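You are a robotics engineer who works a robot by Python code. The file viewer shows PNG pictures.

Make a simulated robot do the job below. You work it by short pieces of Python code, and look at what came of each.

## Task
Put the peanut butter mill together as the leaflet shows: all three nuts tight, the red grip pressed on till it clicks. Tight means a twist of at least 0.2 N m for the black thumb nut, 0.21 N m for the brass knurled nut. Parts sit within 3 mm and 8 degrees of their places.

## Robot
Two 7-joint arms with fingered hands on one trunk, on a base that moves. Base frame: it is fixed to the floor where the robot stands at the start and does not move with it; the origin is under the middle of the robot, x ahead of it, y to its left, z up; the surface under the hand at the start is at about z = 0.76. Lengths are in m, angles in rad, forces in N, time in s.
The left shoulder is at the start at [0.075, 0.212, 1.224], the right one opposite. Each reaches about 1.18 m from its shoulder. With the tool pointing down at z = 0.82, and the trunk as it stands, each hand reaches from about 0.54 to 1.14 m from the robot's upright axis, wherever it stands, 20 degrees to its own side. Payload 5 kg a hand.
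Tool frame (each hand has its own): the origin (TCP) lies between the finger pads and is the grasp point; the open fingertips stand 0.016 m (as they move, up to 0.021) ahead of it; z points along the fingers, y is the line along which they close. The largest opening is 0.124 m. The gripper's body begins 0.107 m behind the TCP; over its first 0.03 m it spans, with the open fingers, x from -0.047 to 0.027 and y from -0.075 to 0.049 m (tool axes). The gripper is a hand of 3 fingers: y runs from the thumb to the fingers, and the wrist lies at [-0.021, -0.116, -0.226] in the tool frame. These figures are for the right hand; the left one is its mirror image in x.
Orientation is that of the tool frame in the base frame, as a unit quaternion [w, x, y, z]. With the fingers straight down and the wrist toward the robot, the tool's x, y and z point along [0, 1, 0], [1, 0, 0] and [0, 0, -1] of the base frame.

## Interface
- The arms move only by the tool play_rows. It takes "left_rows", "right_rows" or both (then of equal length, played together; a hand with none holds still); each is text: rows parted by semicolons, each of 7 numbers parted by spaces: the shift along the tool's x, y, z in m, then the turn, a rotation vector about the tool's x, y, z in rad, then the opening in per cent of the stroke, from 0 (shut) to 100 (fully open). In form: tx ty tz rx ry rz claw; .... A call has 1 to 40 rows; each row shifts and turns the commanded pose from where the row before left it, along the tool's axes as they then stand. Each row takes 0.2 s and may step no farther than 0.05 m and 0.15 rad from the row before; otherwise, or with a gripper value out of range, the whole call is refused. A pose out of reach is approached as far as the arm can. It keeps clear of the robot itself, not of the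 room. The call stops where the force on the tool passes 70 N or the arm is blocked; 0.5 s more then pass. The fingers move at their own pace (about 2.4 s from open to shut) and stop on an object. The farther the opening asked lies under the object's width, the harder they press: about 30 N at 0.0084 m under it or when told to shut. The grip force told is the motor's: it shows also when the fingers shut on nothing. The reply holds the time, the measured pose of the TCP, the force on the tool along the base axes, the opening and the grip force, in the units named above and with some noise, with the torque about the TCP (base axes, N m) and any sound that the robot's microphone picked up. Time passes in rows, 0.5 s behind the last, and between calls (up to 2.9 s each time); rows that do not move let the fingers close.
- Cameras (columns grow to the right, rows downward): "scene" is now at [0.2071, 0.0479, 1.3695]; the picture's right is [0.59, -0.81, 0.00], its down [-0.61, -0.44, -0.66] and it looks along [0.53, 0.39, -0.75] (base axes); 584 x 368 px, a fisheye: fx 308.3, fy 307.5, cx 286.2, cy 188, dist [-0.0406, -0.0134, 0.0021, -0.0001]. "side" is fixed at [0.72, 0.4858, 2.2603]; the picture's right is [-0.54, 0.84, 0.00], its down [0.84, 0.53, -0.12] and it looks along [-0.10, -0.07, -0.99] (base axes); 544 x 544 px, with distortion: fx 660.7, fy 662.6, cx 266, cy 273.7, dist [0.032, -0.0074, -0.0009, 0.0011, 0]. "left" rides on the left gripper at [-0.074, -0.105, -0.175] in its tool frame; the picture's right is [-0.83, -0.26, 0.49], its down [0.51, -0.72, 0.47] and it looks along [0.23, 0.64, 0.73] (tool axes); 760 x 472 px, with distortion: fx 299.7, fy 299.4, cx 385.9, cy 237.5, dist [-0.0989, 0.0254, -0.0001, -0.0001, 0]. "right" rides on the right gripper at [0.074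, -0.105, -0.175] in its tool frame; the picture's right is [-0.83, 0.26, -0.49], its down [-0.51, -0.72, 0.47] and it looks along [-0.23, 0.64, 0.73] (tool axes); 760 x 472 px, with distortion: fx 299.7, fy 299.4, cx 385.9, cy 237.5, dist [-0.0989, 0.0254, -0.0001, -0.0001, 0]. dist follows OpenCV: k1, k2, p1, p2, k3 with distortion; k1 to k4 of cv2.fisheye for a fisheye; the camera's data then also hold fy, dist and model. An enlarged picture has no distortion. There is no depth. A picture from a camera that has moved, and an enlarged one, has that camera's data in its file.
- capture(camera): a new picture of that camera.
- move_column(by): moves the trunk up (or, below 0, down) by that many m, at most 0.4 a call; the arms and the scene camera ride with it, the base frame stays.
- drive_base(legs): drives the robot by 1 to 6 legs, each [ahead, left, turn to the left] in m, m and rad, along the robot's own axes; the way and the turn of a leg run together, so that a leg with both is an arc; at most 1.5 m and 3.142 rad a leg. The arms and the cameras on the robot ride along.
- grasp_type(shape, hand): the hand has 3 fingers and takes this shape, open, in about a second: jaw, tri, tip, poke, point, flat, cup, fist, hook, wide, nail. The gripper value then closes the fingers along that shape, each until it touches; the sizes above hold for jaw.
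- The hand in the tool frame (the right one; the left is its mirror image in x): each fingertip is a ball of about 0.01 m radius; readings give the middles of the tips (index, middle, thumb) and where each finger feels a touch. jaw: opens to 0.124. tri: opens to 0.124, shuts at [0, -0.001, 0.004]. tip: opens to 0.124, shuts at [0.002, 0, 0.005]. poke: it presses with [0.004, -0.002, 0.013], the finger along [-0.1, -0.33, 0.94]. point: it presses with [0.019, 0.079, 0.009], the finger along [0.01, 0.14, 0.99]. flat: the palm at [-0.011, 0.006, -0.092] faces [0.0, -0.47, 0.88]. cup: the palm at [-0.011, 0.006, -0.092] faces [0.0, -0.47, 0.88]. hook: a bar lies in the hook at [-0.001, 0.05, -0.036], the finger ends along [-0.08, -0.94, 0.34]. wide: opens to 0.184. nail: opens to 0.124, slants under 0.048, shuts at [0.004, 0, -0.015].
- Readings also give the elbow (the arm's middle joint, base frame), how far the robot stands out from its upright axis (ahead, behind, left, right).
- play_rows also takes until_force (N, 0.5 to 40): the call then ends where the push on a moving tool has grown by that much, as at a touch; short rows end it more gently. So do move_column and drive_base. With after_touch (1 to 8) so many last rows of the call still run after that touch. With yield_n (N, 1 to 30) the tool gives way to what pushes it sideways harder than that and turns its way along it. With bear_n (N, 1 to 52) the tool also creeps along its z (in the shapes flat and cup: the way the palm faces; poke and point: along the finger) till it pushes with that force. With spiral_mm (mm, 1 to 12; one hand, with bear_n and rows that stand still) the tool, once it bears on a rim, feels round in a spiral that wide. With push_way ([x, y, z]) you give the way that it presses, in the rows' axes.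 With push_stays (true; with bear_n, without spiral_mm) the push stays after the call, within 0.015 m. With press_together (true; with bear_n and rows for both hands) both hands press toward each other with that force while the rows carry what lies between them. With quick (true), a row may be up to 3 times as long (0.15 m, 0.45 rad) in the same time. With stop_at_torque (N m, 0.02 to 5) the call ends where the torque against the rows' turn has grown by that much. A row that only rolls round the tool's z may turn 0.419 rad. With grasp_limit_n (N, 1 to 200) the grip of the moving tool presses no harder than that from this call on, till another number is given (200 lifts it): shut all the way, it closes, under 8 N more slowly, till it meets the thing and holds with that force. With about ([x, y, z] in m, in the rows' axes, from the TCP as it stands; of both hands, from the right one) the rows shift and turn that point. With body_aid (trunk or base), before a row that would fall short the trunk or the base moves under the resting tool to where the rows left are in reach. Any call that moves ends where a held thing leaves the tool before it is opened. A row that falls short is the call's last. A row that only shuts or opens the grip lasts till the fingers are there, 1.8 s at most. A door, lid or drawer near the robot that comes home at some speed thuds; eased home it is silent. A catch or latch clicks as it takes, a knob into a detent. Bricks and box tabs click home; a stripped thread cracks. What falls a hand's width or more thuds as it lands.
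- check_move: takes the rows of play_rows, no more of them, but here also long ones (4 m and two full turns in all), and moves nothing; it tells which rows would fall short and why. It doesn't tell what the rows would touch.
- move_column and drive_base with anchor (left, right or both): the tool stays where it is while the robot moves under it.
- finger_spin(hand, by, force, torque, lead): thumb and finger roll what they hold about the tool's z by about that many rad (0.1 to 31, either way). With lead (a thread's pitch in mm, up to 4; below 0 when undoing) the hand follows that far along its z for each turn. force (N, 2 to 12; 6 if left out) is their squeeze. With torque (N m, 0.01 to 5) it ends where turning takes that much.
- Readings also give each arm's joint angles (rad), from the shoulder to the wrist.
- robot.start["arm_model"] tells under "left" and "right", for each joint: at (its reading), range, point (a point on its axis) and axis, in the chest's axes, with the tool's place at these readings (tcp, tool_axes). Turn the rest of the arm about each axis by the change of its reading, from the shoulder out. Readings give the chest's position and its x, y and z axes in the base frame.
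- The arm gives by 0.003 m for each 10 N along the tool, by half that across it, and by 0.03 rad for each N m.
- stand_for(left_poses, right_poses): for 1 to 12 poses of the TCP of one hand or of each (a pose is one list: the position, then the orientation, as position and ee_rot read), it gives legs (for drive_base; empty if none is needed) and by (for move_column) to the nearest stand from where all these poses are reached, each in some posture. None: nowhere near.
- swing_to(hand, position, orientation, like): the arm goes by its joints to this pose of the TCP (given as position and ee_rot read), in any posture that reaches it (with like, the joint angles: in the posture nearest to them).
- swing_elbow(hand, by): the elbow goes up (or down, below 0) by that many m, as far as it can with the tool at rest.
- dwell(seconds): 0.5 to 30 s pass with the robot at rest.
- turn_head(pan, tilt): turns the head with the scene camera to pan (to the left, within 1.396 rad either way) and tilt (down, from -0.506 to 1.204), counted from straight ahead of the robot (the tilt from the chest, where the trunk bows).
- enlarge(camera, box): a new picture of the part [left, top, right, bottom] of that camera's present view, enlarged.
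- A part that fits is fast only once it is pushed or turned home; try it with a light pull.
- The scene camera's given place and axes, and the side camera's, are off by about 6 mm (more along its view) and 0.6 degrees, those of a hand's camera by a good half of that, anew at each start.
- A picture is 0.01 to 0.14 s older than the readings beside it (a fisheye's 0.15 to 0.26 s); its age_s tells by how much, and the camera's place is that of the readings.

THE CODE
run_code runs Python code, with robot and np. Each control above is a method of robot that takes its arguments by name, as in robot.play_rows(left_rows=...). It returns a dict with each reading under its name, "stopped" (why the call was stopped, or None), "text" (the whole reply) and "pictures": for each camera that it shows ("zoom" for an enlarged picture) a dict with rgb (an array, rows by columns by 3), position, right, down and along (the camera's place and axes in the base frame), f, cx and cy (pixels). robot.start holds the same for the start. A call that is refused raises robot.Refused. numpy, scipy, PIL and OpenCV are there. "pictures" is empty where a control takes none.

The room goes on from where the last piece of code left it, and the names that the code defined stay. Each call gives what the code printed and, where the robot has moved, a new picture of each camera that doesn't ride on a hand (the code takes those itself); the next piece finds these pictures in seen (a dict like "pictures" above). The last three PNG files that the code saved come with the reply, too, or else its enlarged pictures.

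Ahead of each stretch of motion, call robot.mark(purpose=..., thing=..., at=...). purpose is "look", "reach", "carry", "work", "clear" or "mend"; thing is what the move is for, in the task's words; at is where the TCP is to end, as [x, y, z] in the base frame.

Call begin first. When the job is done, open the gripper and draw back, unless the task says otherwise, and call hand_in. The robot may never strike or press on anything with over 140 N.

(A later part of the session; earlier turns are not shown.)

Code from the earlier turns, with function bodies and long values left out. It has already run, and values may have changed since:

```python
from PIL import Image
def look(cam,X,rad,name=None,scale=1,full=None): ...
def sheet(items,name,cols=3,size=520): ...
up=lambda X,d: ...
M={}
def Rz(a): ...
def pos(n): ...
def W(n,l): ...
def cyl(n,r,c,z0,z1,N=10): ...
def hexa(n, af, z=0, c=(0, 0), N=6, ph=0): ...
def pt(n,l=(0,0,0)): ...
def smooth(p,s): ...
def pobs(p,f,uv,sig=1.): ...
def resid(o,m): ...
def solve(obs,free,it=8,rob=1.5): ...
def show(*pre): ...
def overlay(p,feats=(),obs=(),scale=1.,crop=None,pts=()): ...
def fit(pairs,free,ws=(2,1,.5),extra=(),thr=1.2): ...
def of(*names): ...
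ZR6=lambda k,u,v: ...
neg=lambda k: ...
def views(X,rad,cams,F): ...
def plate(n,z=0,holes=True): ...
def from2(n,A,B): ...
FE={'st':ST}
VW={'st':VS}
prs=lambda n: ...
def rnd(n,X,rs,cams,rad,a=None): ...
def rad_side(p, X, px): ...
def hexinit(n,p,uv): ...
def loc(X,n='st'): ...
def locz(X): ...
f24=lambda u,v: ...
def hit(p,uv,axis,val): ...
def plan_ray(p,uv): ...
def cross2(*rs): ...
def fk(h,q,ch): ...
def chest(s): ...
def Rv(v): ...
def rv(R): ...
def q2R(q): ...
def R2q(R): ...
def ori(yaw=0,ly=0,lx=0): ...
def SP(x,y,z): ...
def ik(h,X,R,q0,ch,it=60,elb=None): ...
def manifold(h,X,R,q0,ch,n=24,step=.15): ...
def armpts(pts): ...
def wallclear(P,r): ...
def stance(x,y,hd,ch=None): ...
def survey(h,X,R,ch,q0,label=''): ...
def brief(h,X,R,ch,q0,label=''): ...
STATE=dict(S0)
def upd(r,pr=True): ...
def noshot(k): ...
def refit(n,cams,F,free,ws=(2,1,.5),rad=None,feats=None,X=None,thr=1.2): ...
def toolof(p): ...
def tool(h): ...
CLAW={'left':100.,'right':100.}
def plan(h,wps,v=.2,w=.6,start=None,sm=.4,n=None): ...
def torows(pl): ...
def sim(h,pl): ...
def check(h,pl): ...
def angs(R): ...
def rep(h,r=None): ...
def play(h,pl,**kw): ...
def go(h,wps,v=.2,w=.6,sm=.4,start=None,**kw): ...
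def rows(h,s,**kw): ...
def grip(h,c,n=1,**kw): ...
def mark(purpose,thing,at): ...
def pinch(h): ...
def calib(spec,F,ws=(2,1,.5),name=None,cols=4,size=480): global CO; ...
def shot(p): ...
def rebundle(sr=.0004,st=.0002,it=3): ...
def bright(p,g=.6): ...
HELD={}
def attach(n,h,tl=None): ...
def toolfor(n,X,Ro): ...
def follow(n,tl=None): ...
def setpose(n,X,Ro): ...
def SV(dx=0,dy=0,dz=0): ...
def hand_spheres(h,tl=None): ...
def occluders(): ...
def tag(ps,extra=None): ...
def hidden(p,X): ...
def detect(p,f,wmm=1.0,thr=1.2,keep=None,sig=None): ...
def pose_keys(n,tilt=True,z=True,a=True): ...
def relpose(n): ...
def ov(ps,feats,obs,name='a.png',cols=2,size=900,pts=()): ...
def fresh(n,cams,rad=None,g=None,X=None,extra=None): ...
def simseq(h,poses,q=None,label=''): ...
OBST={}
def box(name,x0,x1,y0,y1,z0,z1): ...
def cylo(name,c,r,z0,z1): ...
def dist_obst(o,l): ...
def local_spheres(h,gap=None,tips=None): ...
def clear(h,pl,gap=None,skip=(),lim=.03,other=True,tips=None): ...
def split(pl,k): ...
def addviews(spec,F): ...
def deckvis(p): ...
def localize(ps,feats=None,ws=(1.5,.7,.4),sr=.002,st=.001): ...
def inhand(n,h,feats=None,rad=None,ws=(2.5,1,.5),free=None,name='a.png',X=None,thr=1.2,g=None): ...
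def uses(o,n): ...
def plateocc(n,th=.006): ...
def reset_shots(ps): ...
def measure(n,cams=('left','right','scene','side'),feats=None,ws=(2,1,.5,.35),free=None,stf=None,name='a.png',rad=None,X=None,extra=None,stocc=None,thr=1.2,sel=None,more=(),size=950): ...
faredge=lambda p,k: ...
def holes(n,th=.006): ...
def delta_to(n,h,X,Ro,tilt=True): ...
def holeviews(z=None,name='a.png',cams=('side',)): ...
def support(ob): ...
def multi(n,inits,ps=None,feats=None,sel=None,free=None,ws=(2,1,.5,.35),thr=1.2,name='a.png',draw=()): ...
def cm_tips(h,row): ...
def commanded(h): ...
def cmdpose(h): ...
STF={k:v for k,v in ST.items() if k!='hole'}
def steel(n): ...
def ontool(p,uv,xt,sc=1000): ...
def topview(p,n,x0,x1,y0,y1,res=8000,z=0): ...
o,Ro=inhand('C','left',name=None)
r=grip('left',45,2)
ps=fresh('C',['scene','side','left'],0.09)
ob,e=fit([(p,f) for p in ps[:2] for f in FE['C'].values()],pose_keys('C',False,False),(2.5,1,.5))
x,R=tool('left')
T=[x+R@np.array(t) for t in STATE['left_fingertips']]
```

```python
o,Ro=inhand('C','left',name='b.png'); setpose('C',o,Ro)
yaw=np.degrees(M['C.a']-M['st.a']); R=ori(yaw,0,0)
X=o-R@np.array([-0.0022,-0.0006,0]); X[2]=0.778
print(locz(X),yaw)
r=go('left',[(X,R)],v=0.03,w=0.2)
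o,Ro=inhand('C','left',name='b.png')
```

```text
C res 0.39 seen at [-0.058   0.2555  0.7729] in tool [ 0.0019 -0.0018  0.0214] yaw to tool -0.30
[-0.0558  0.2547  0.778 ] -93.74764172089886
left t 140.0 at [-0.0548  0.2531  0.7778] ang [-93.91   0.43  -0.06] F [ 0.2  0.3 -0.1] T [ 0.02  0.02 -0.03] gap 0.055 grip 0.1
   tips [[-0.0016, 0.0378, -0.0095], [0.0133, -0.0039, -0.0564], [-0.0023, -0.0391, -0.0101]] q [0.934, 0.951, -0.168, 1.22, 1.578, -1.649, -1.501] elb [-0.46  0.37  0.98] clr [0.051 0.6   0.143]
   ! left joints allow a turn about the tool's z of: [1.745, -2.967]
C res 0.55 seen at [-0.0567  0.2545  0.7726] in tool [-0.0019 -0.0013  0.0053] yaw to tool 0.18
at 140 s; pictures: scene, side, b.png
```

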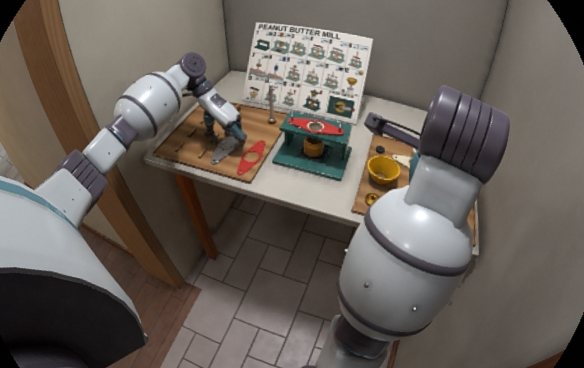

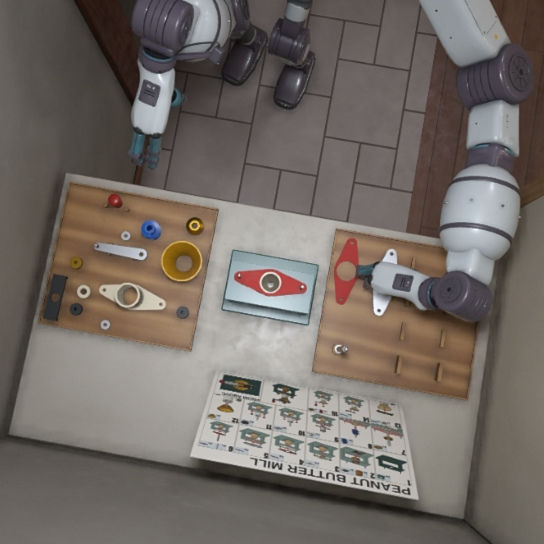

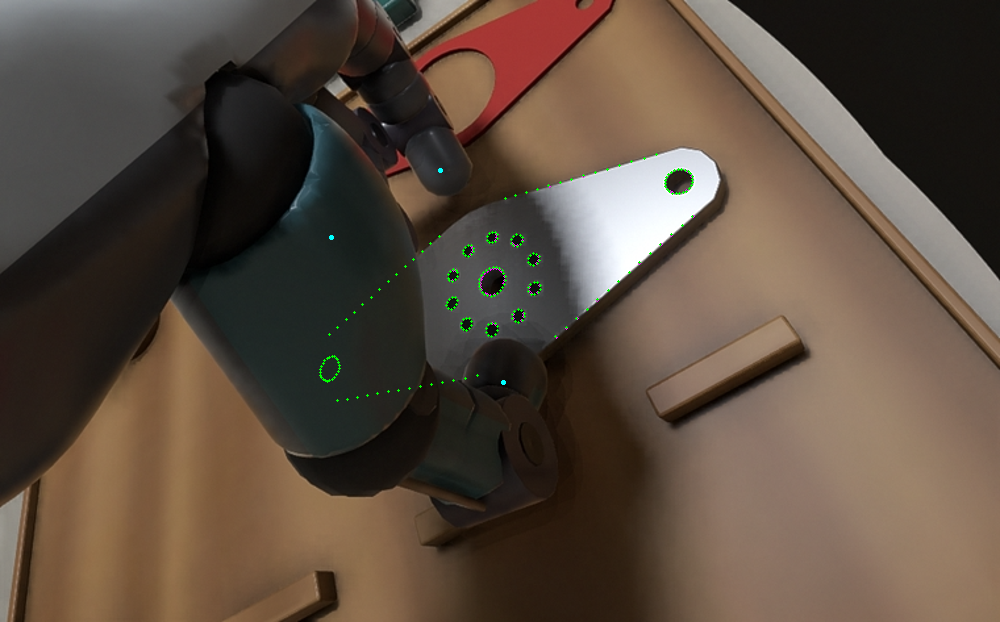

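```python
setpose('C',o,Ro)
r=rows('left','0 -0.0003 0.004 0 0 0 45;0 0 0.003 0 0 0 45;'+';'.join(['0 0 0.0015 0 0 0 45']*7),until_force=4)
def tipsnow(h='left'):
    x,R=tool(h); T=[x+R@np.array(t) for t in STATE[h+'_fingertips']]; print('tips',[locz(t) for t in T]); return T
T=tipsnow()
o,Ro=inhand('C','left',name='b.png')
p=look('scene',pos('C'),0.05); sheet([Image.fromarray(np.clip((p['rgb']/255.)**0.55*255,0,255).astype(np.uint8))],'a.png',1,1100)
```

```text
left t 141.9 at [-0.0546  0.2543  0.7694] ang [-93.91   0.38   0.04] F [-0.9  0.2  1.8] T [-0.05  0.   -0.02] gap 0.0556 grip 0.1
   tips [[-0.002, 0.0372, -0.0083], [0.0133, -0.0039, -0.0564], [-0.0023, -0.0391, -0.0101]] q [0.929, 0.944, -0.169, 1.208, 1.573, -1.642, -1.515] elb [-0.47  0.37  0.98] clr [0.052 0.6   0.137]
   ! left_touch: [[-0.0061, 0.0347, 0.0042], -, -]
   ! left joints allow a turn about the tool's z of: [1.745, -5.411]
   ! stopped in row 7 (left hand): the force on the tool changed by as much as was asked; the commanded pose now lies on the row's line, as far along as the tool got
tips [array([-0.0591,  0.2173,  0.7777]), array([-0.0407,  0.2573,  0.8257]), array([-0.0542,  0.2935,  0.7795])]
C res 0.59 seen at [-0.0569  0.2557  0.773 ] in tool [-0.0024 -0.0012 -0.0036] yaw to tool 0.17
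at 142 s; pictures: scene, side, b.png, a.png
```

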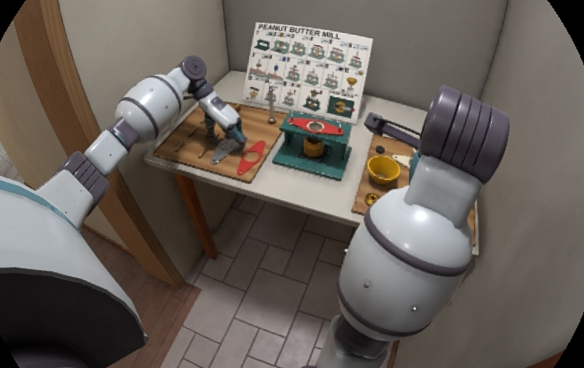

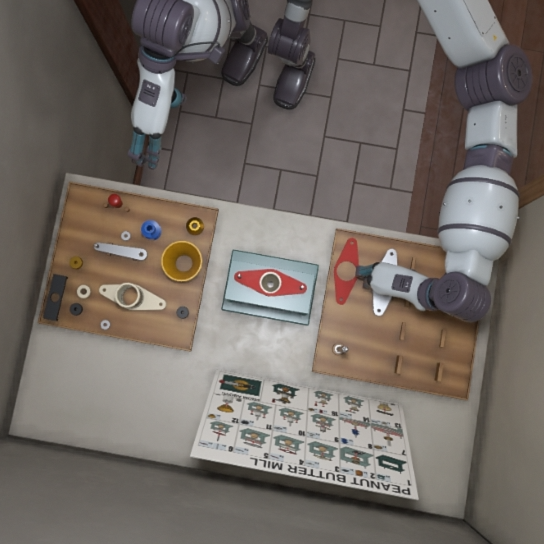

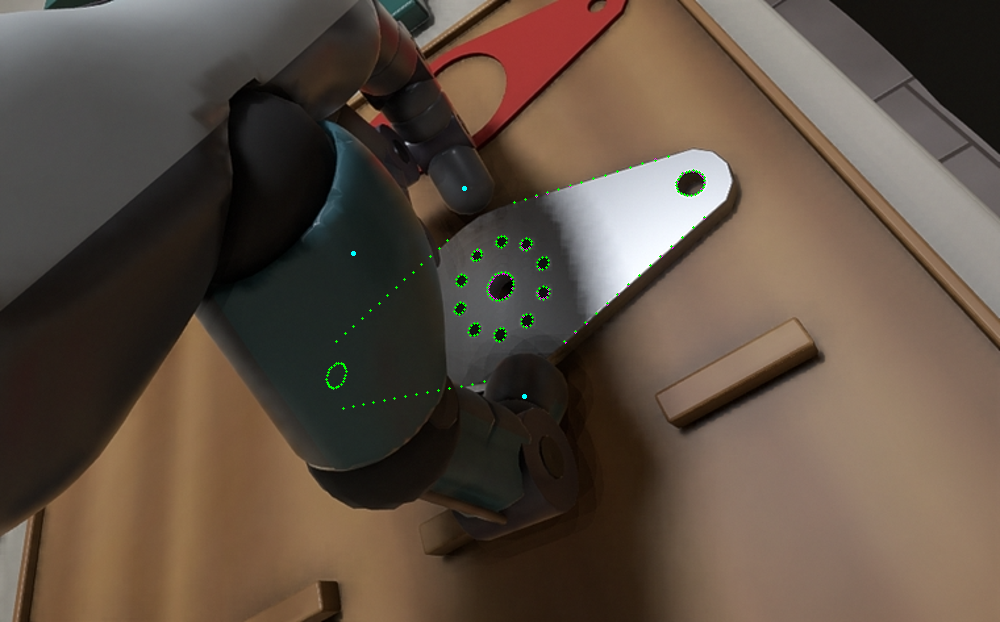

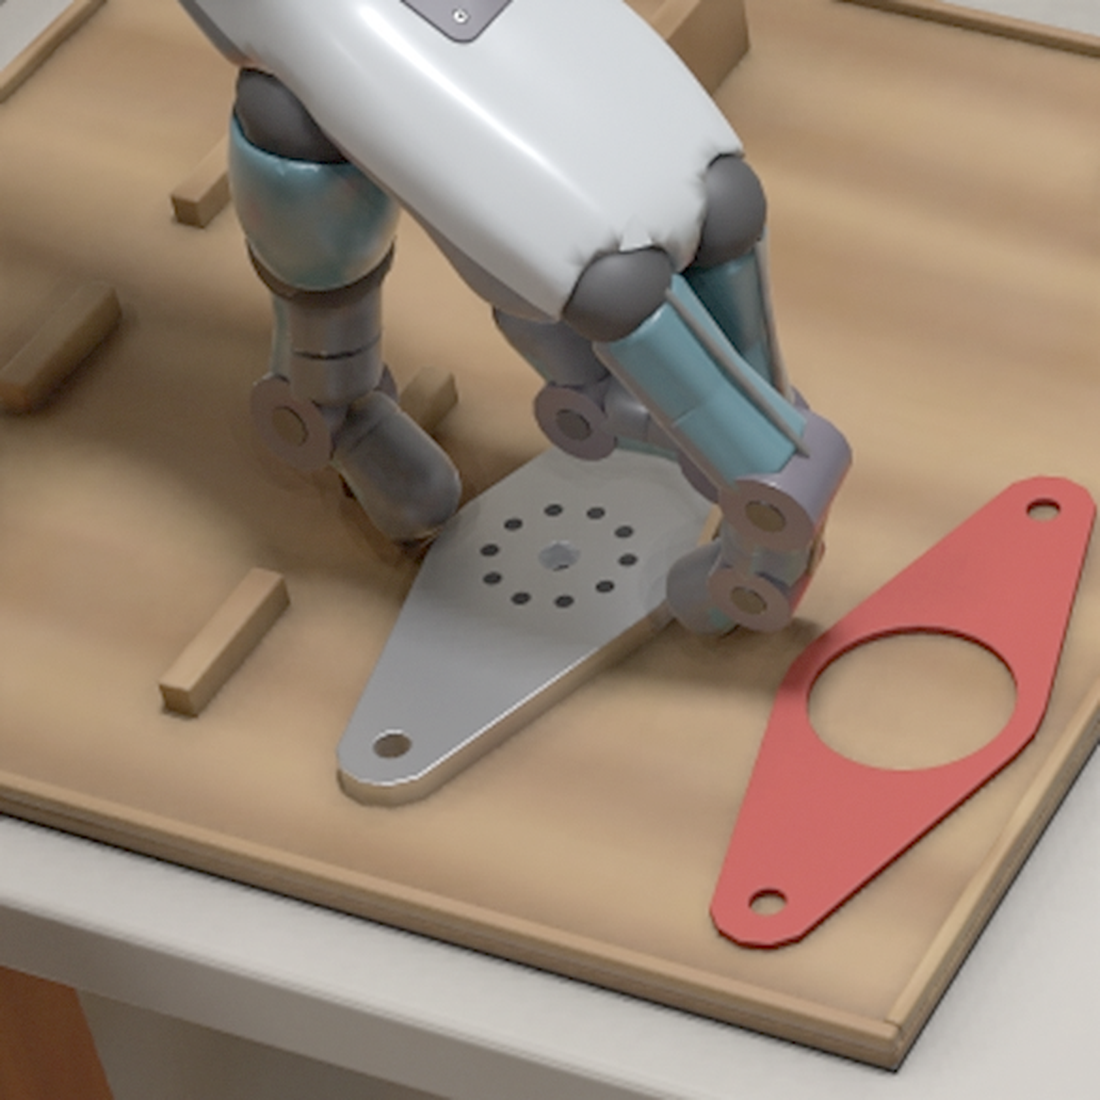

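```python
r=rows('left','0 0 0.0025 -0.022 0 0 45;0 0 0.002 0 0 0 45;0 0 0 0 0 0 45')
T=tipsnow()
r=rows('left','0 0 0 0 0 0 30;0 0 0 0 0 0 30;0 0 0 0 0 0 30',grasp_limit_n=16)
T=tipsnow()
o,Ro=inhand('C','left',name='b.png')
p=look('scene',pos('C'),0.05); sheet([Image.fromarray(np.clip((p['rgb']/255.)**0.55*255,0,255).astype(np.uint8))],'a.png',1,1100)
```

```text
left t 142.8 at [-0.0547  0.2546  0.7687] ang [-93.76   0.14   0.95] F [-0.9  0.9  9.5] T [ 0.15 -0.02  0.03] gap 0.0556 grip 0.1
   tips [[-0.0024, 0.0377, -0.0079], [0.0133, -0.0039, -0.0564], [-0.0017, -0.0386, -0.011]] q [0.927, 0.941, -0.161, 1.194, 1.585, -1.642, -1.527] elb [-0.47  0.37  0.98] clr [0.05  0.599 0.134]
   ! left_touch: [[-0.0059, 0.0358, 0.0023], -, [0.0032, -0.0359, 0.001]]
   ! left joints allow a turn about the tool's z of: [1.745, -3.142]
tips [array([-0.0595,  0.2173,  0.7772]), array([-0.0409,  0.2586,  0.825 ]), array([-0.0538,  0.2935,  0.7791])]
left t 143.9 at [-0.0554  0.2548  0.7666] ang [-93.83   0.25   1.23] F [-2.2  1.3  6.5] T [-0.07  0.02  0.  ] gap 0.0506 grip 4.9
   tips [[-0.0027, 0.0338, -0.0127], [0.0127, -0.0039, -0.0609], [-0.003, -0.0362, -0.0142]] q [0.927, 0.939, -0.161, 1.19, 1.587, -1.642, -1.531] elb [-0.47  0.37  0.98] clr [0.049 0.6   0.134]
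   ! left_mean force: [-0.79, 0.63, 5.86]
   ! left_touch: [[-0.0018, 0.0294, -0.0057], -, [-0.002, -0.0293, -0.0061]]
   ! right_mean force: [-0.27, -0.05, -0.03]
   ! left joints allow a turn about the tool's z of: [1.745, -3.142]
tips [array([-0.0603,  0.2215,  0.78  ]), array([-0.0421,  0.2591,  0.8273]), array([-0.0559,  0.2914,  0.78  ])]
C res 0.64 seen at [-0.0572  0.2549  0.7724] in tool [-0.0018  0.0002 -0.0059] yaw to tool -0.01
at 144 s; pictures: scene, side, b.png, a.png
```

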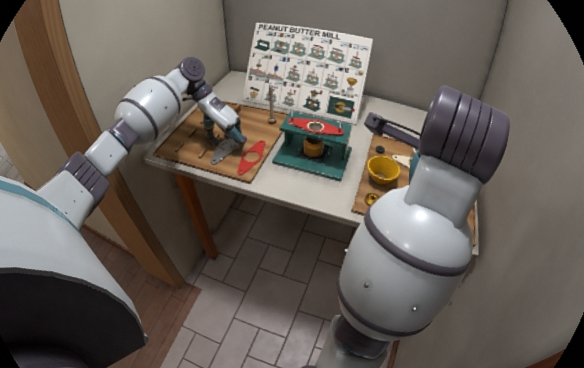

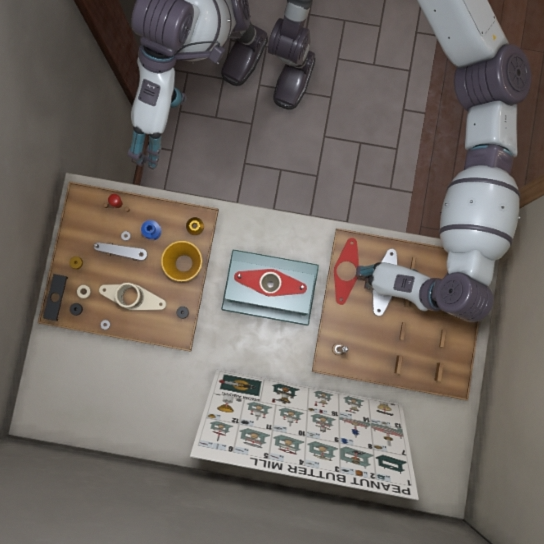

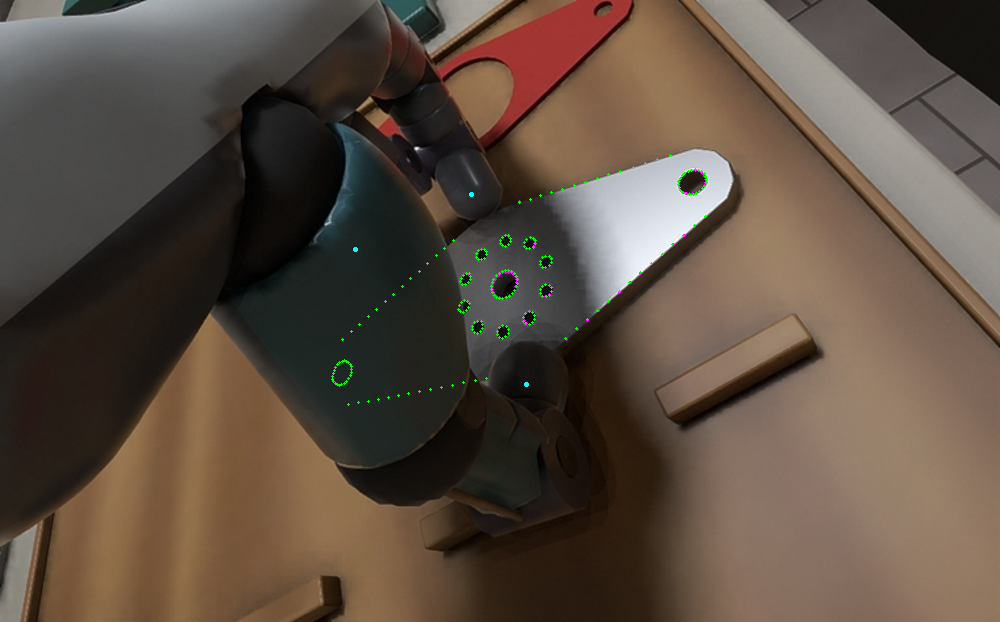

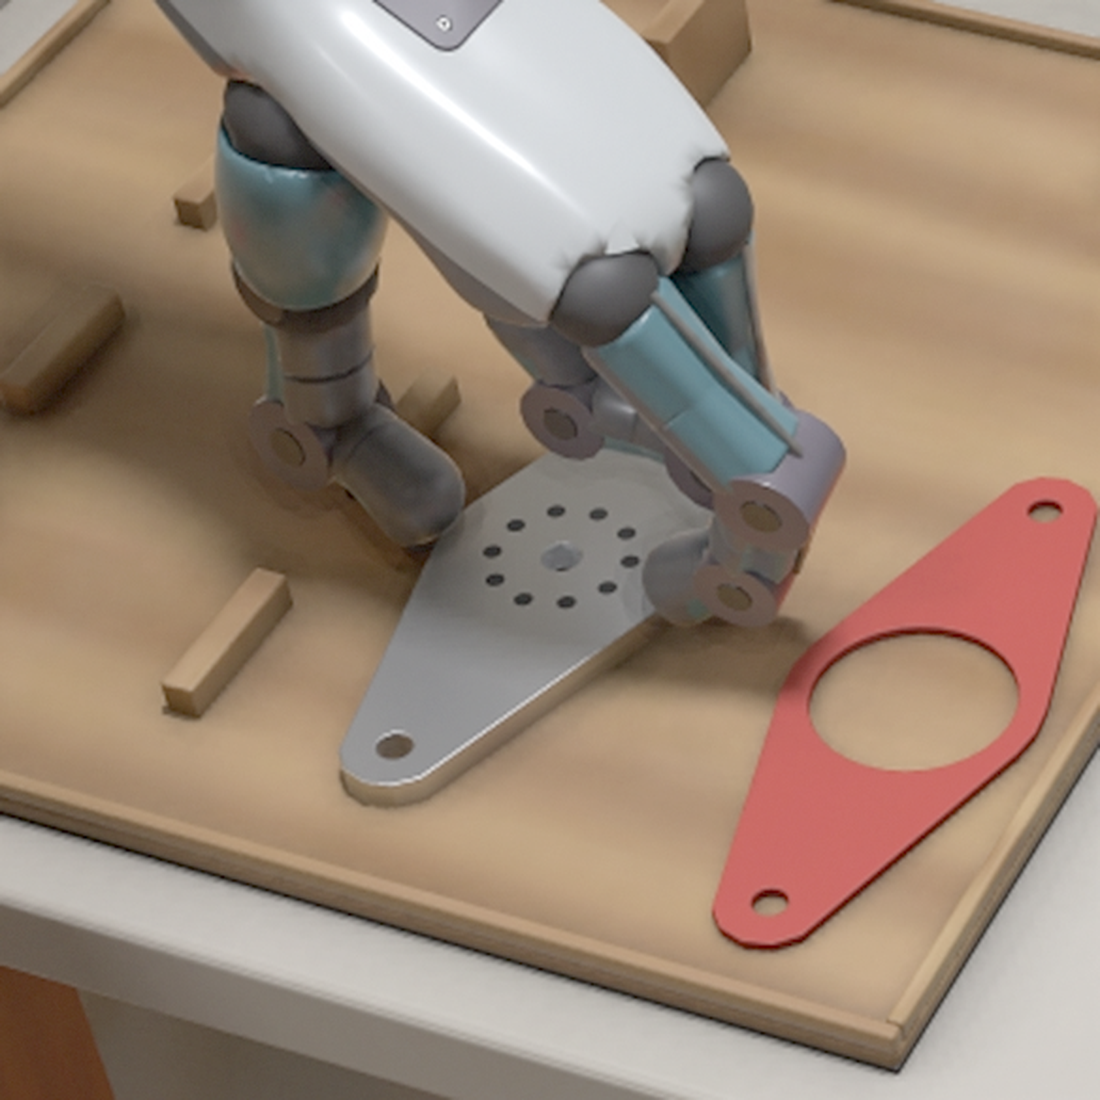

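```python
r=rows('left','0 0 -0.0015 0 0 0 30;0 0 -0.001 0 0 0 30;0 0 0 0 0 0 30;0 0 0 0 0 0 30',grasp_limit_n=16)
T=tipsnow()
```

```text
left t 144.7 at [-0.0552  0.2545  0.7668] ang [-93.83   0.29   1.24] F [-1.2  2.8  2.3] T [-0.01 -0.05 -0.01] gap 0.0505 grip 5.1
   tips [[-0.0027, 0.0338, -0.0127], [0.0132, -0.0042, -0.0615], [-0.003, -0.0362, -0.0142]] q [0.927, 0.939, -0.161, 1.192, 1.587, -1.644, -1.529] elb [-0.47  0.37  0.98] clr [0.049 0.6   0.134]
   ! left_mean force: [-2.04, 2.02, 2.81]
   ! left_touch: [[-0.0021, 0.0286, -0.0056], -, [-0.0007, -0.0295, -0.0049]]
   ! right_mean force: [-0.01, -0.16, -0.2]
   ! left joints allow a turn about the tool's z of: [1.745, -3.142]
tips [array([-0.0601,  0.2213,  0.7803]), array([-0.0414,  0.2591,  0.8282]), array([-0.0557,  0.2911,  0.7803])]
at 145 s; pictures: scene, side
```

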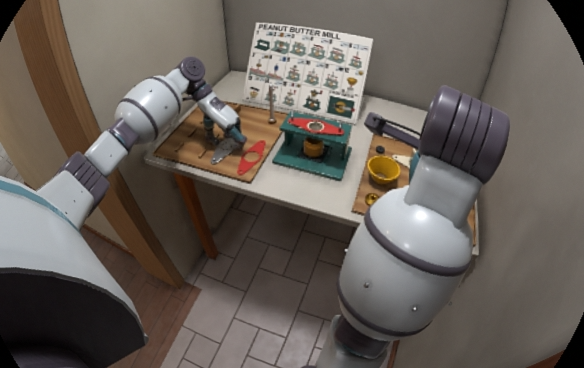

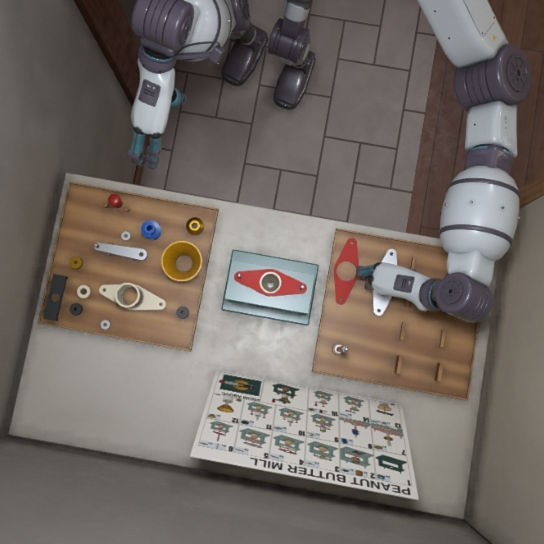

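```python
r=rows('left','0 0 -0.001 0 0 0 30;0 0 -0.001 0 0 0 30;0 0 0 0 0 0 30;0 0 0 0 0 0 30',grasp_limit_n=16)
T=tipsnow()
p=look('scene',T[2],0.03); q=look('left',T[0],0.025)
sheet([Image.fromarray(np.clip((p_['rgb']/255.)**0.45*255,0,255).astype(np.uint8)) for p_ in (p,q)],'a.png',2,1000)
```

```text
left t 146.0 at [-0.0559  0.2539  0.7665] ang [-93.8    0.27   1.19] F [1.3 1.1 0.9] T [-0.03  0.03  0.  ] gap 0.0502 grip 11.4
   tips [[-0.0027, 0.0338, -0.0127], [0.0123, -0.0037, -0.0644], [-0.0015, -0.0348, -0.0141]] q [0.923, 0.941, -0.159, 1.197, 1.587, -1.642, -1.527] elb [-0.47  0.37  0.98] clr [0.048 0.601 0.134]
   ! left_mean force: [0.12, 1.95, 0.67]
   ! left_touch: [[0.0002, 0.0291, -0.0049], -, [-0.0004, -0.0292, -0.0045]]
   ! right_mean force: [-0.1, 0.07, -0.1]
   ! left joints allow a turn about the tool's z of: [1.745, -3.142]
tips [array([-0.0608,  0.2206,  0.7799]), array([-0.043 ,  0.2581,  0.8307]), array([-0.0551,  0.289 ,  0.7799])]
at 146 s; pictures: scene, side, a.png
```

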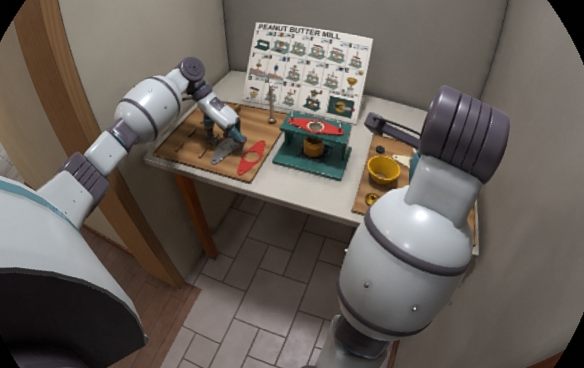

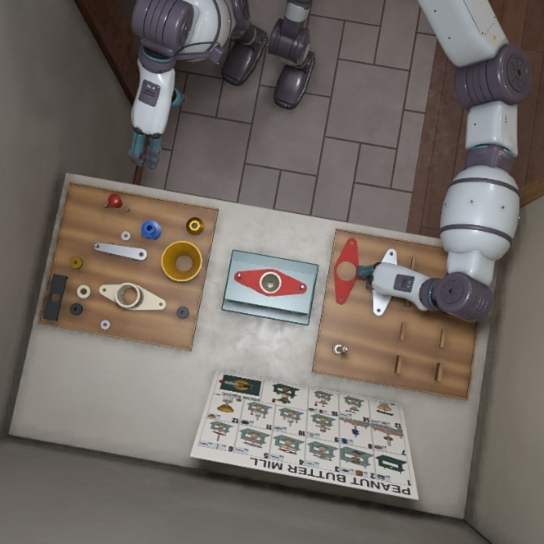

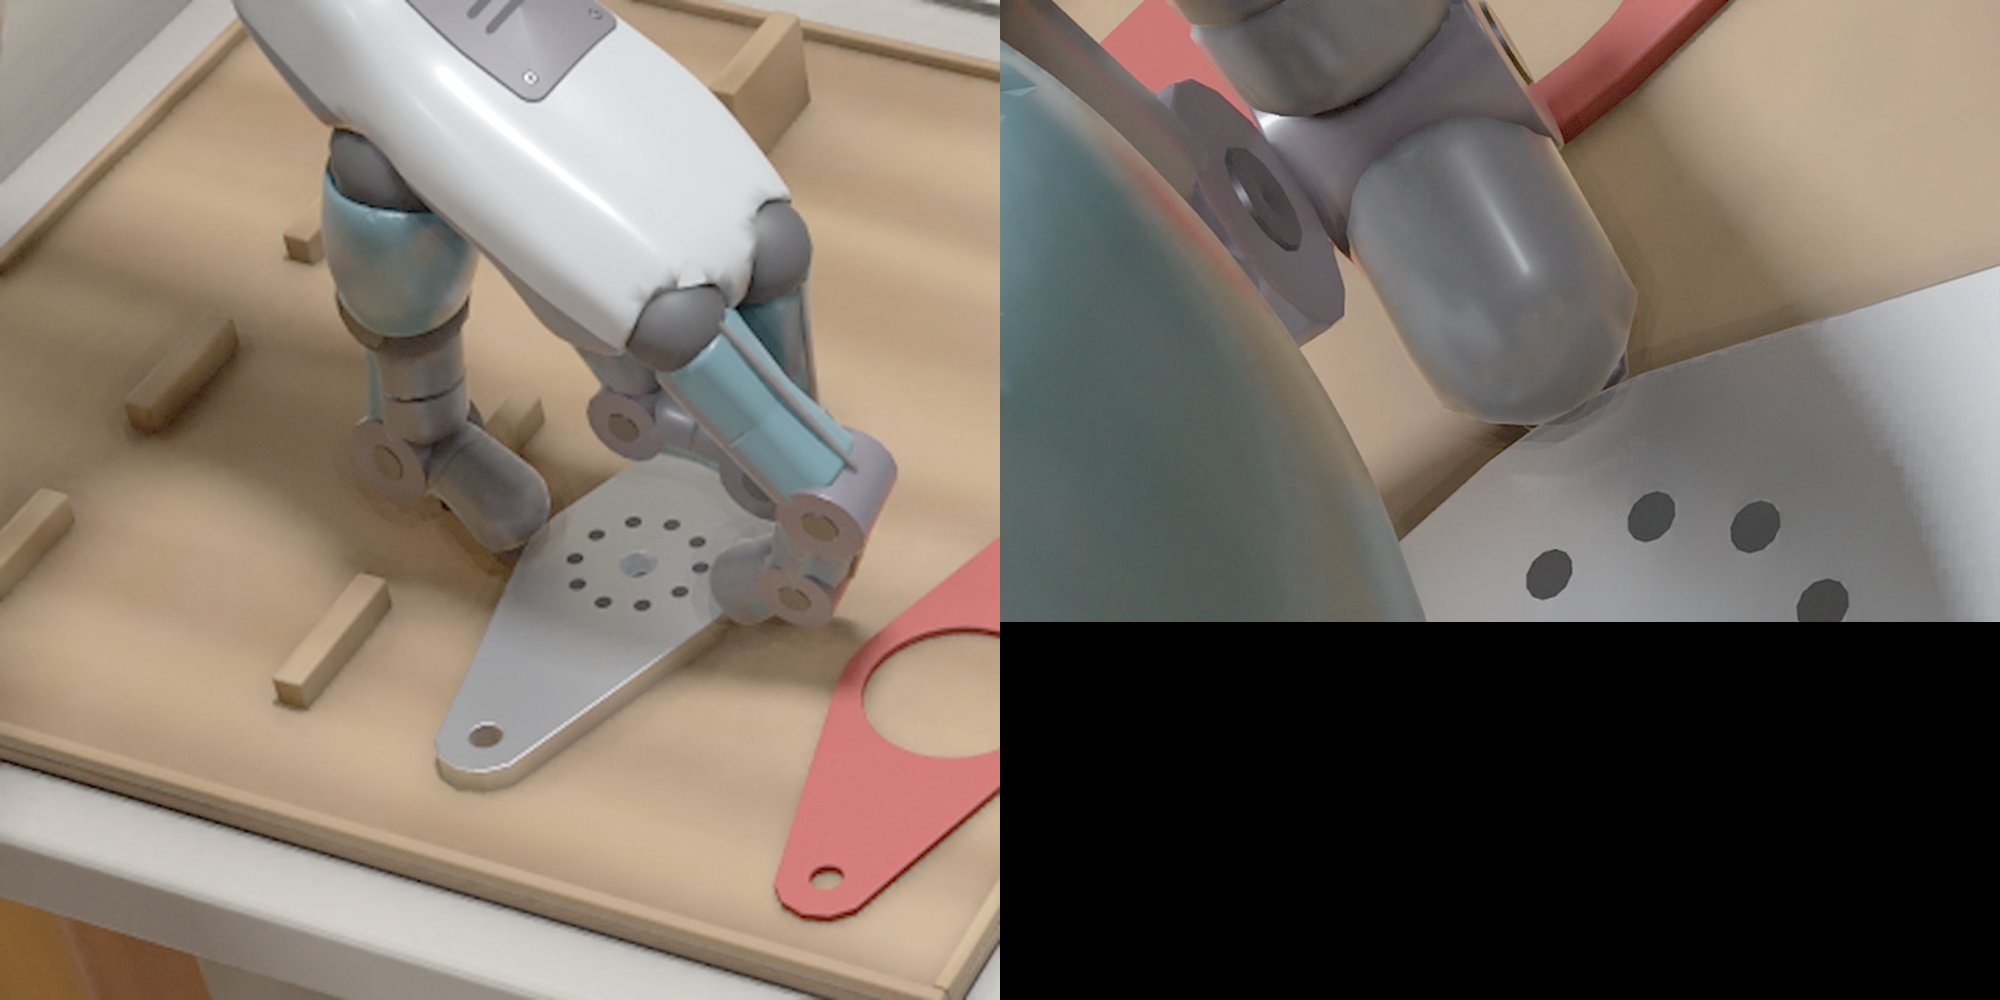

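```python
o,Ro=inhand('C','left',name=None); setpose('C',o,Ro); attach('C','left')
mark('carry','steel sieve plate',SP(0,0,0.91))
r=rows('left',';'.join(['0 0 -0.001 0 0 0 30']*4+['0 0 -0.0015 0 0 0 30']*4+['0 0 0 0 0 0 30']*3))
T=tipsnow(); follow('C')
o,Ro=inhand('C','left',name='b.png',free=pose_keys('C'))
print(np.degrees(rv(tool('left')[1].T@Ro@HELD['C'][1].T)))
p=look('scene',pos('C'),0.05); sheet([Image.fromarray(np.clip((p['rgb']/255.)**0.55*255,0,255).astype(np.uint8))],'a.png',1,1000)
```

```text
C res 0.65 seen at [-0.0575  0.2538  0.7719] in tool [-0.0016  0.0004 -0.0054] yaw to tool -0.15
left t 148.4 at [-0.0552  0.255   0.7757] ang [-93.85   0.5    1.09] F [ 0.1 -0.1 -2.5] T [0.01 0.01 0.03] gap 0.0509 grip 15.5
   tips [[-0.003, 0.0328, -0.0119], [0.0128, -0.0026, -0.0707], [-0.0034, -0.0354, -0.0142]] q [0.932, 0.946, -0.157, 1.206, 1.59, -1.653, -1.513] elb [-0.47  0.37  0.98] clr [0.048 0.601 0.14 ]
   ! left_mean force: [0.17, 0.09, -2.88]
   ! left_touch: [[0.0, 0.0287, -0.003], -, [-0.0012, -0.0282, -0.0033]]
   ! right_mean force: [-0.22, 0.06, -0.16]
   ! left joints allow a turn about the tool's z of: [1.745, -5.411]
tips [array([-0.0603,  0.2227,  0.7882]), array([-0.0415,  0.258 ,  0.8462]), array([-0.0561,  0.2908,  0.7892])]
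C res 0.58 seen at [-0.0571  0.2541  0.7806] in tool [-0.0019  0.0011 -0.0049] yaw to tool 0.77
[ 0.0692  0.7772 -0.9105]
at 148 s; pictures: scene, side, b.png, a.png
```

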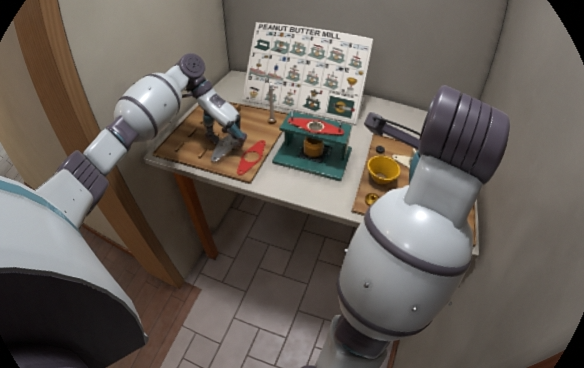

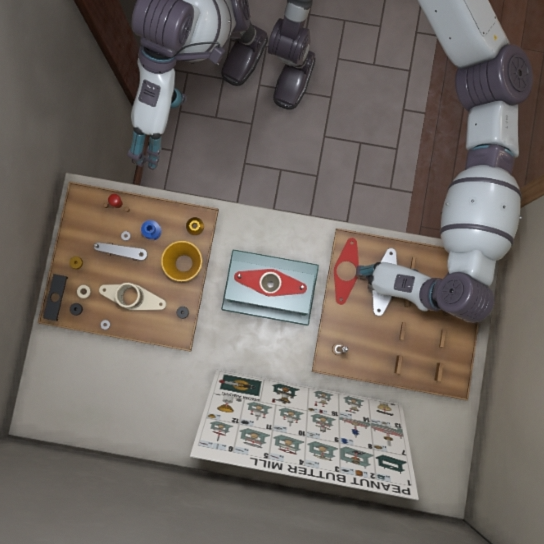

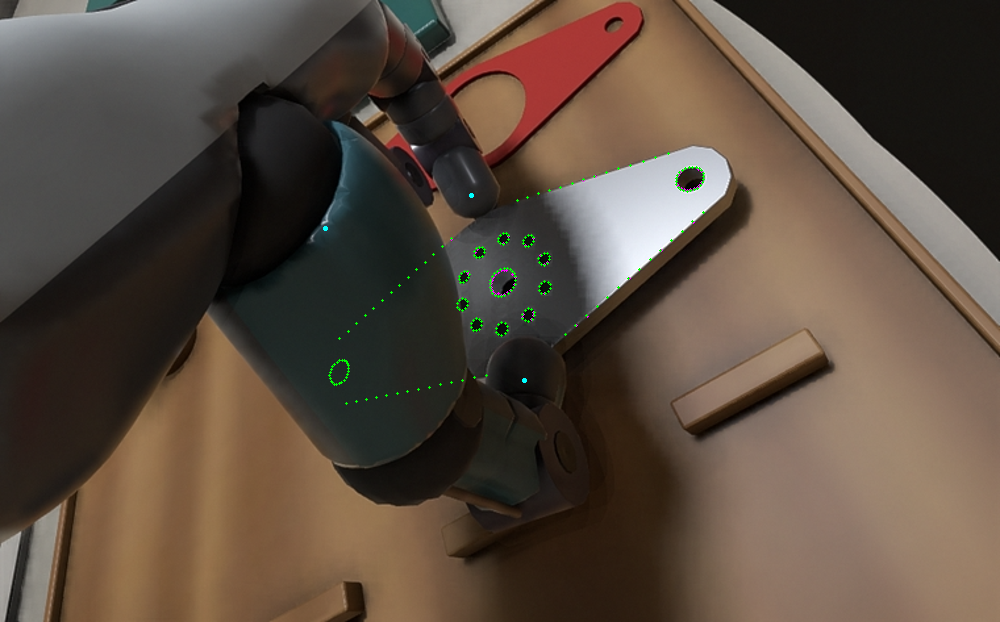

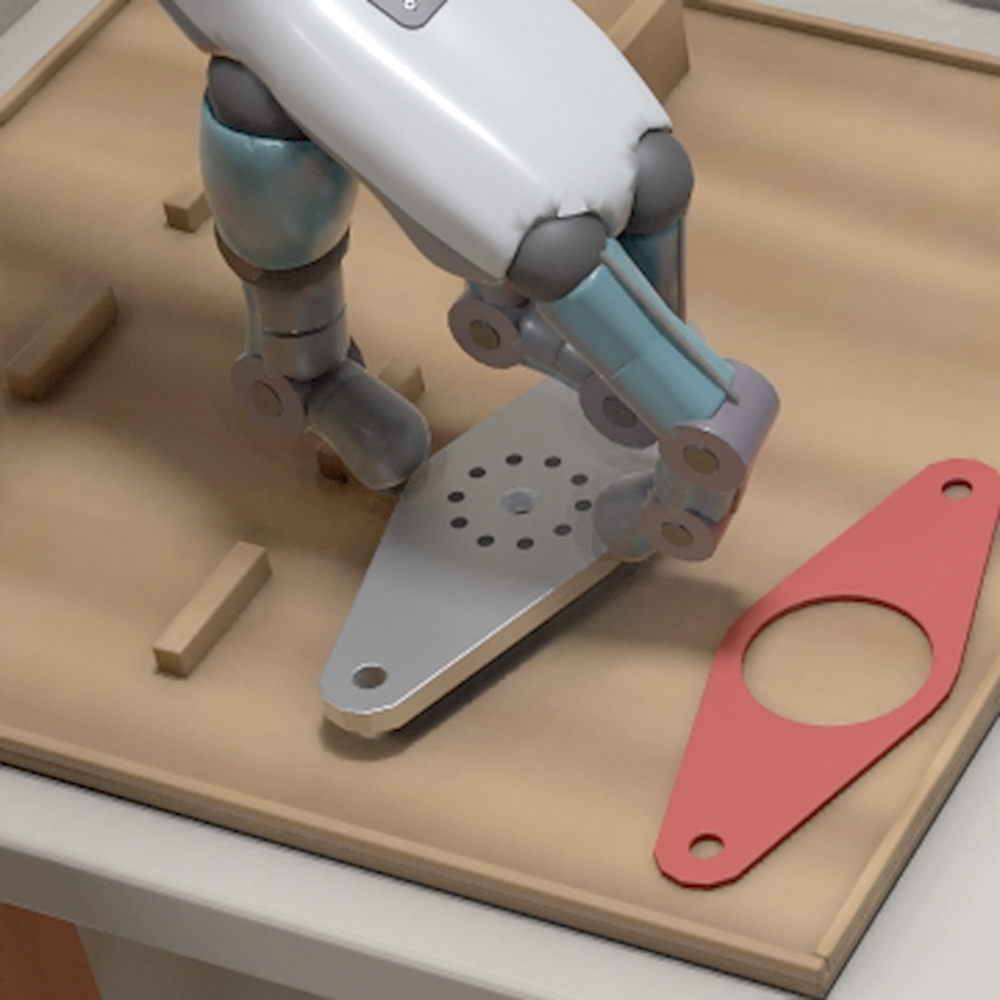

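```python
setpose('C',o,Ro); attach('C','left'); print(HELD['C'][2])
r=robot.dwell(seconds=2); upd(r,False); rep('left')
follow('C')
o,Ro=inhand('C','left',name=None,free=pose_keys('C'))
print(np.degrees(rv(tool('left')[1].T@Ro@HELD['C'][1].T)))
setpose('C',o,Ro); relpose('C'); attach('C','left')
print(OBST.keys() if isinstance(OBST,dict) else OBST)
```

```text
[-0.0019  0.0011 -0.0049]
left t 150.4 at [-0.0552  0.255   0.7757] ang [-93.85   0.5    1.09] F [-0.7  0.5 -2.1] T [-0.   -0.03  0.04] gap 0.0509 grip 15.8
   tips [[-0.003, 0.0328, -0.0119], [0.0128, -0.0026, -0.0707], [-0.0034, -0.0354, -0.0142]] q [0.932, 0.946, -0.157, 1.206, 1.59, -1.653, -1.513] elb [-0.47  0.37  0.98] clr [0.048 0.601 0.14 ]
C res 0.62 seen at [-0.0571  0.2542  0.7807] in tool [-0.0019  0.001  -0.005 ] yaw to tool 0.86
[ 0.0845  0.1333 -0.0905]
C at [-0.0571  0.2542  0.7807] yaw -92.99 top leans (x,y) deg [-0.67 -0.22]
dict_keys(['deck', 'legL', 'legR', 'base', 'studL', 'studR', 'shaft', 'leaflet', 'wallL', 'wallR', 'table', 'jar', 'stack'])
at 150 s; pictures: scene, side, 1056_zoom.png
```

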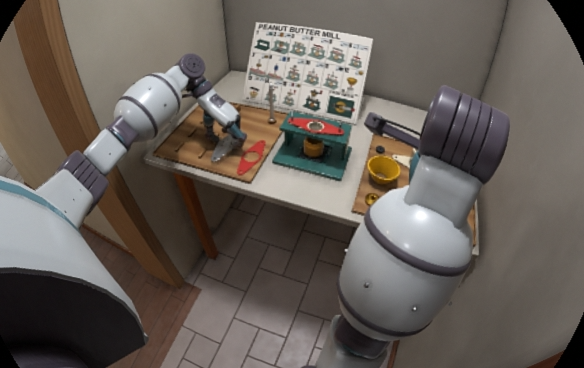

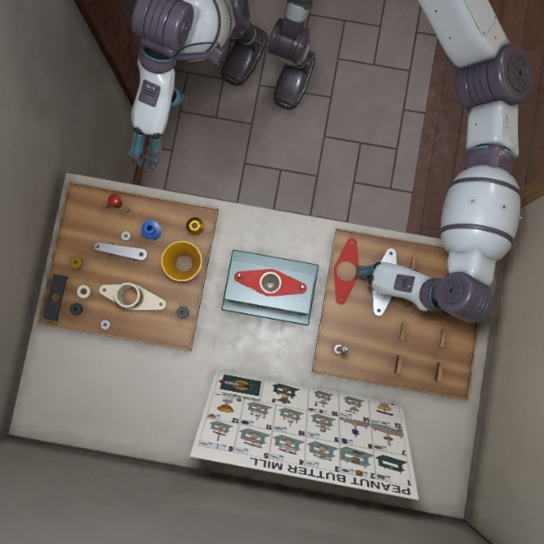

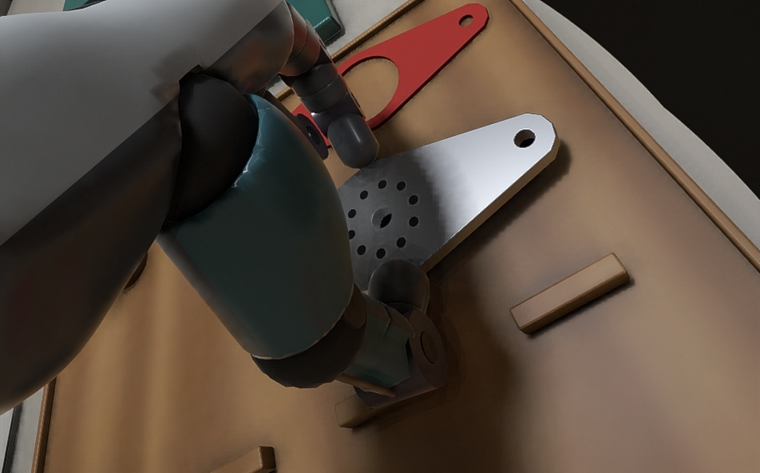

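```python
Rs=Rz(M['st.a'])
def objR(yaw): return Rz(M['st.a']+np.radians(yaw))
W1=toolfor('C',SP(-0.057,0.25,0.85),objR(-85)); W2=toolfor('C',SP(-0.045,0.19,0.935),objR(-45)); W3=toolfor('C',SP(0,0.0,0.942),objR(0)); W4=toolfor('C',SP(0,0,0.9245),objR(0))
wps=[(W1[0],W1[1],{'v':0.07}),W2,W3,(W4[0],W4[1],{'v':0.025})]
pl=plan('left',wps,v=0.11,w=0.5,start=cmdpose('left'))
clear('left',pl); check('left',pl)
mark('carry','steel sieve plate',W4[0])
```

```text
clear: studL 29.4 mm (row 19), table 16.2 mm (row 1)
sim rows 27 q [ 1.07  0.76 -0.34  1.88  0.55 -1.56  0.68] minmargin [1.88 1.16 2.22 0.62 1.24 0.35 1.5 ] elb [-0.42  0.29  0.94] clr [0.037 0.488 0.143]
every row is in reach
left fingertips at the last pose, as now bent (base frame): [[0.627, 0.425, 0.933], [0.584, 0.427, 0.991], [0.563, 0.399, 0.933]]
at 150 s; pictures: scene, side
```

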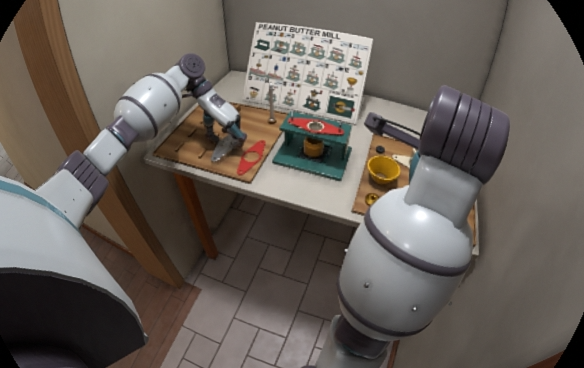

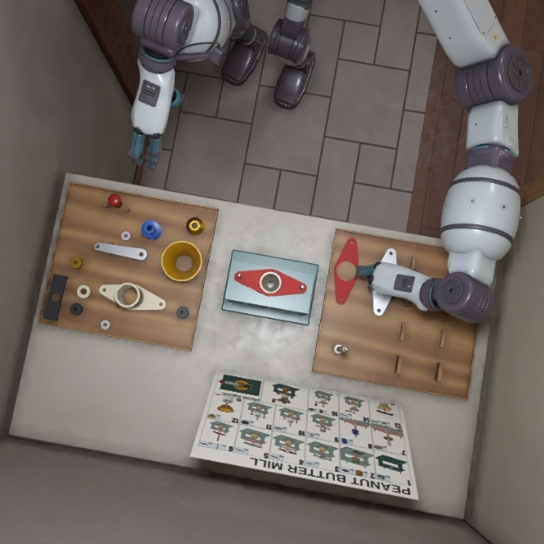

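```python
print(locz(cmdpose('left')[0]),angs(cmdpose('left')[1]),locz(tool('left')[0]),angs(tool('left')[1]))
r=play('left',pl)
follow('C'); relpose('C')
o,Ro=inhand('C','left',name=None,free=pose_keys('C')); setpose('C',o,Ro); relpose('C')
ob=measure('C',ws=(1.5,.7,.4),stf=STF,rad=0.1,stocc=plateocc('C',0.007)); holes('C',0.007)
```

```text
[-0.0559  0.254   0.7782] [-93.8471   0.4968   1.0924] [-0.0552  0.255   0.7757] [-93.8471   0.4968   1.0924]
left t 156.2 at [-0.0034  0.0039  0.919 ] ang [-1.06  1.08  1.4 ] F [ 0.2 -0.2 -3.1] T [ 0.01 -0.    0.01] gap 0.0508 grip 16.5
   tips [[-0.003, 0.0328, -0.0119], [0.0128, -0.0026, -0.0707], [-0.0034, -0.0354, -0.0142]] q [1.058, 0.756, -0.326, 1.89, 0.541, -1.564, 0.665] elb [-0.42  0.29  0.94] clr [0.183 0.489 0.19 ]
   ! left_touch: [[0.0001, 0.0298, -0.0036], -, [-0.0014, -0.0276, -0.0038]]
   ! left joints allow a turn about the tool's z of: [3.665, -0.698]
C at [-0.0025  0.002   0.924 ] yaw -0.21 top leans (x,y) deg [-0.05 -0.07]
C res 0.67 seen at [-0.0022  0.0019  0.9236] in tool [-0.0021  0.0013 -0.0046] yaw to tool 0.57
C at [-0.0022  0.0019  0.9236] yaw -0.49 top leans (x,y) deg [-0.18 -3.13]
res 0.94 {'left': [3.9, -0.3, -3.5, 0.7, -1.0, -0.1], 'right': [3.0, -2.5, -6.5, 5.4, 0.9, -1.2], 'scene': [0.1, 0.3, 0.2, -0.3, 0.4, 0.0], 'side': [0.1, 0.0, 0.0, 0.0, -0.1, -0.2]}
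C at [-0.0011  0.0004  0.9241] yaw -0.29 top leans (x,y) deg [-0.44 -3.18]
holes (mm off studs) [-0.72  0.65 13.59] [-1.36  0.86  6.28]
at 156 s; pictures: scene, side, a.png
```

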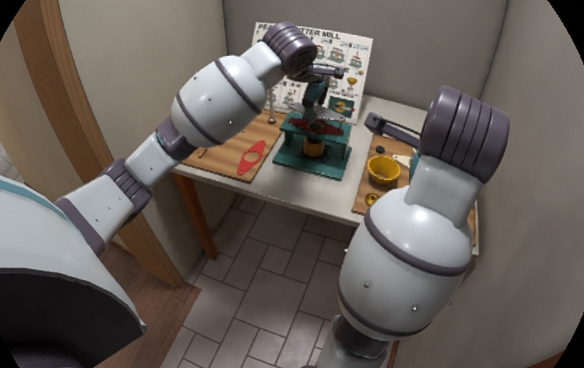

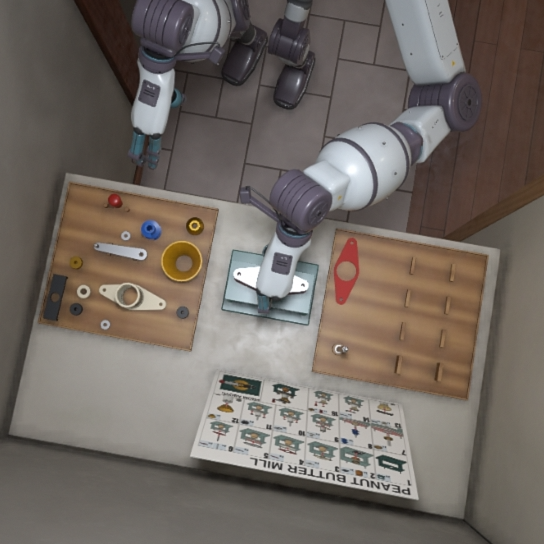

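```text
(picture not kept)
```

```python
ob=measure('C',cams=('left','scene','side'),ws=(1,.6,.35),stf=STF,rad=0.09,stocc=plateocc('C',0.007)); holes('C',0.007)
p=look('right',SP(0,-0.066,0.905),0.03); q=look('right',SP(0,0.066,0.905),0.03); s1=look('side',SP(0,-0.066,0.92),0.02); s2=look('side',SP(0,0.066,0.92),0.02)
sheet([p,q,s1,s2],'b.png',2,800)
```

```text
res 0.84 {'left': [1.7, -1.7, -2.6, 1.1, -1.6, 0.1], 'scene': [0.1, -0.4, -0.0, 0.3, 0.1, 0.8], 'side': [0.2, -0.1, 0.0, -0.0, -0.1, -0.2]}
C at [-0.0011  0.0001  0.9242] yaw -0.28 top leans (x,y) deg [-0.25 -3.11]
holes (mm off studs) [-0.77  0.39 13.58] [-1.38  0.58  6.42]
at 156 s; pictures: a.png, b.png
```

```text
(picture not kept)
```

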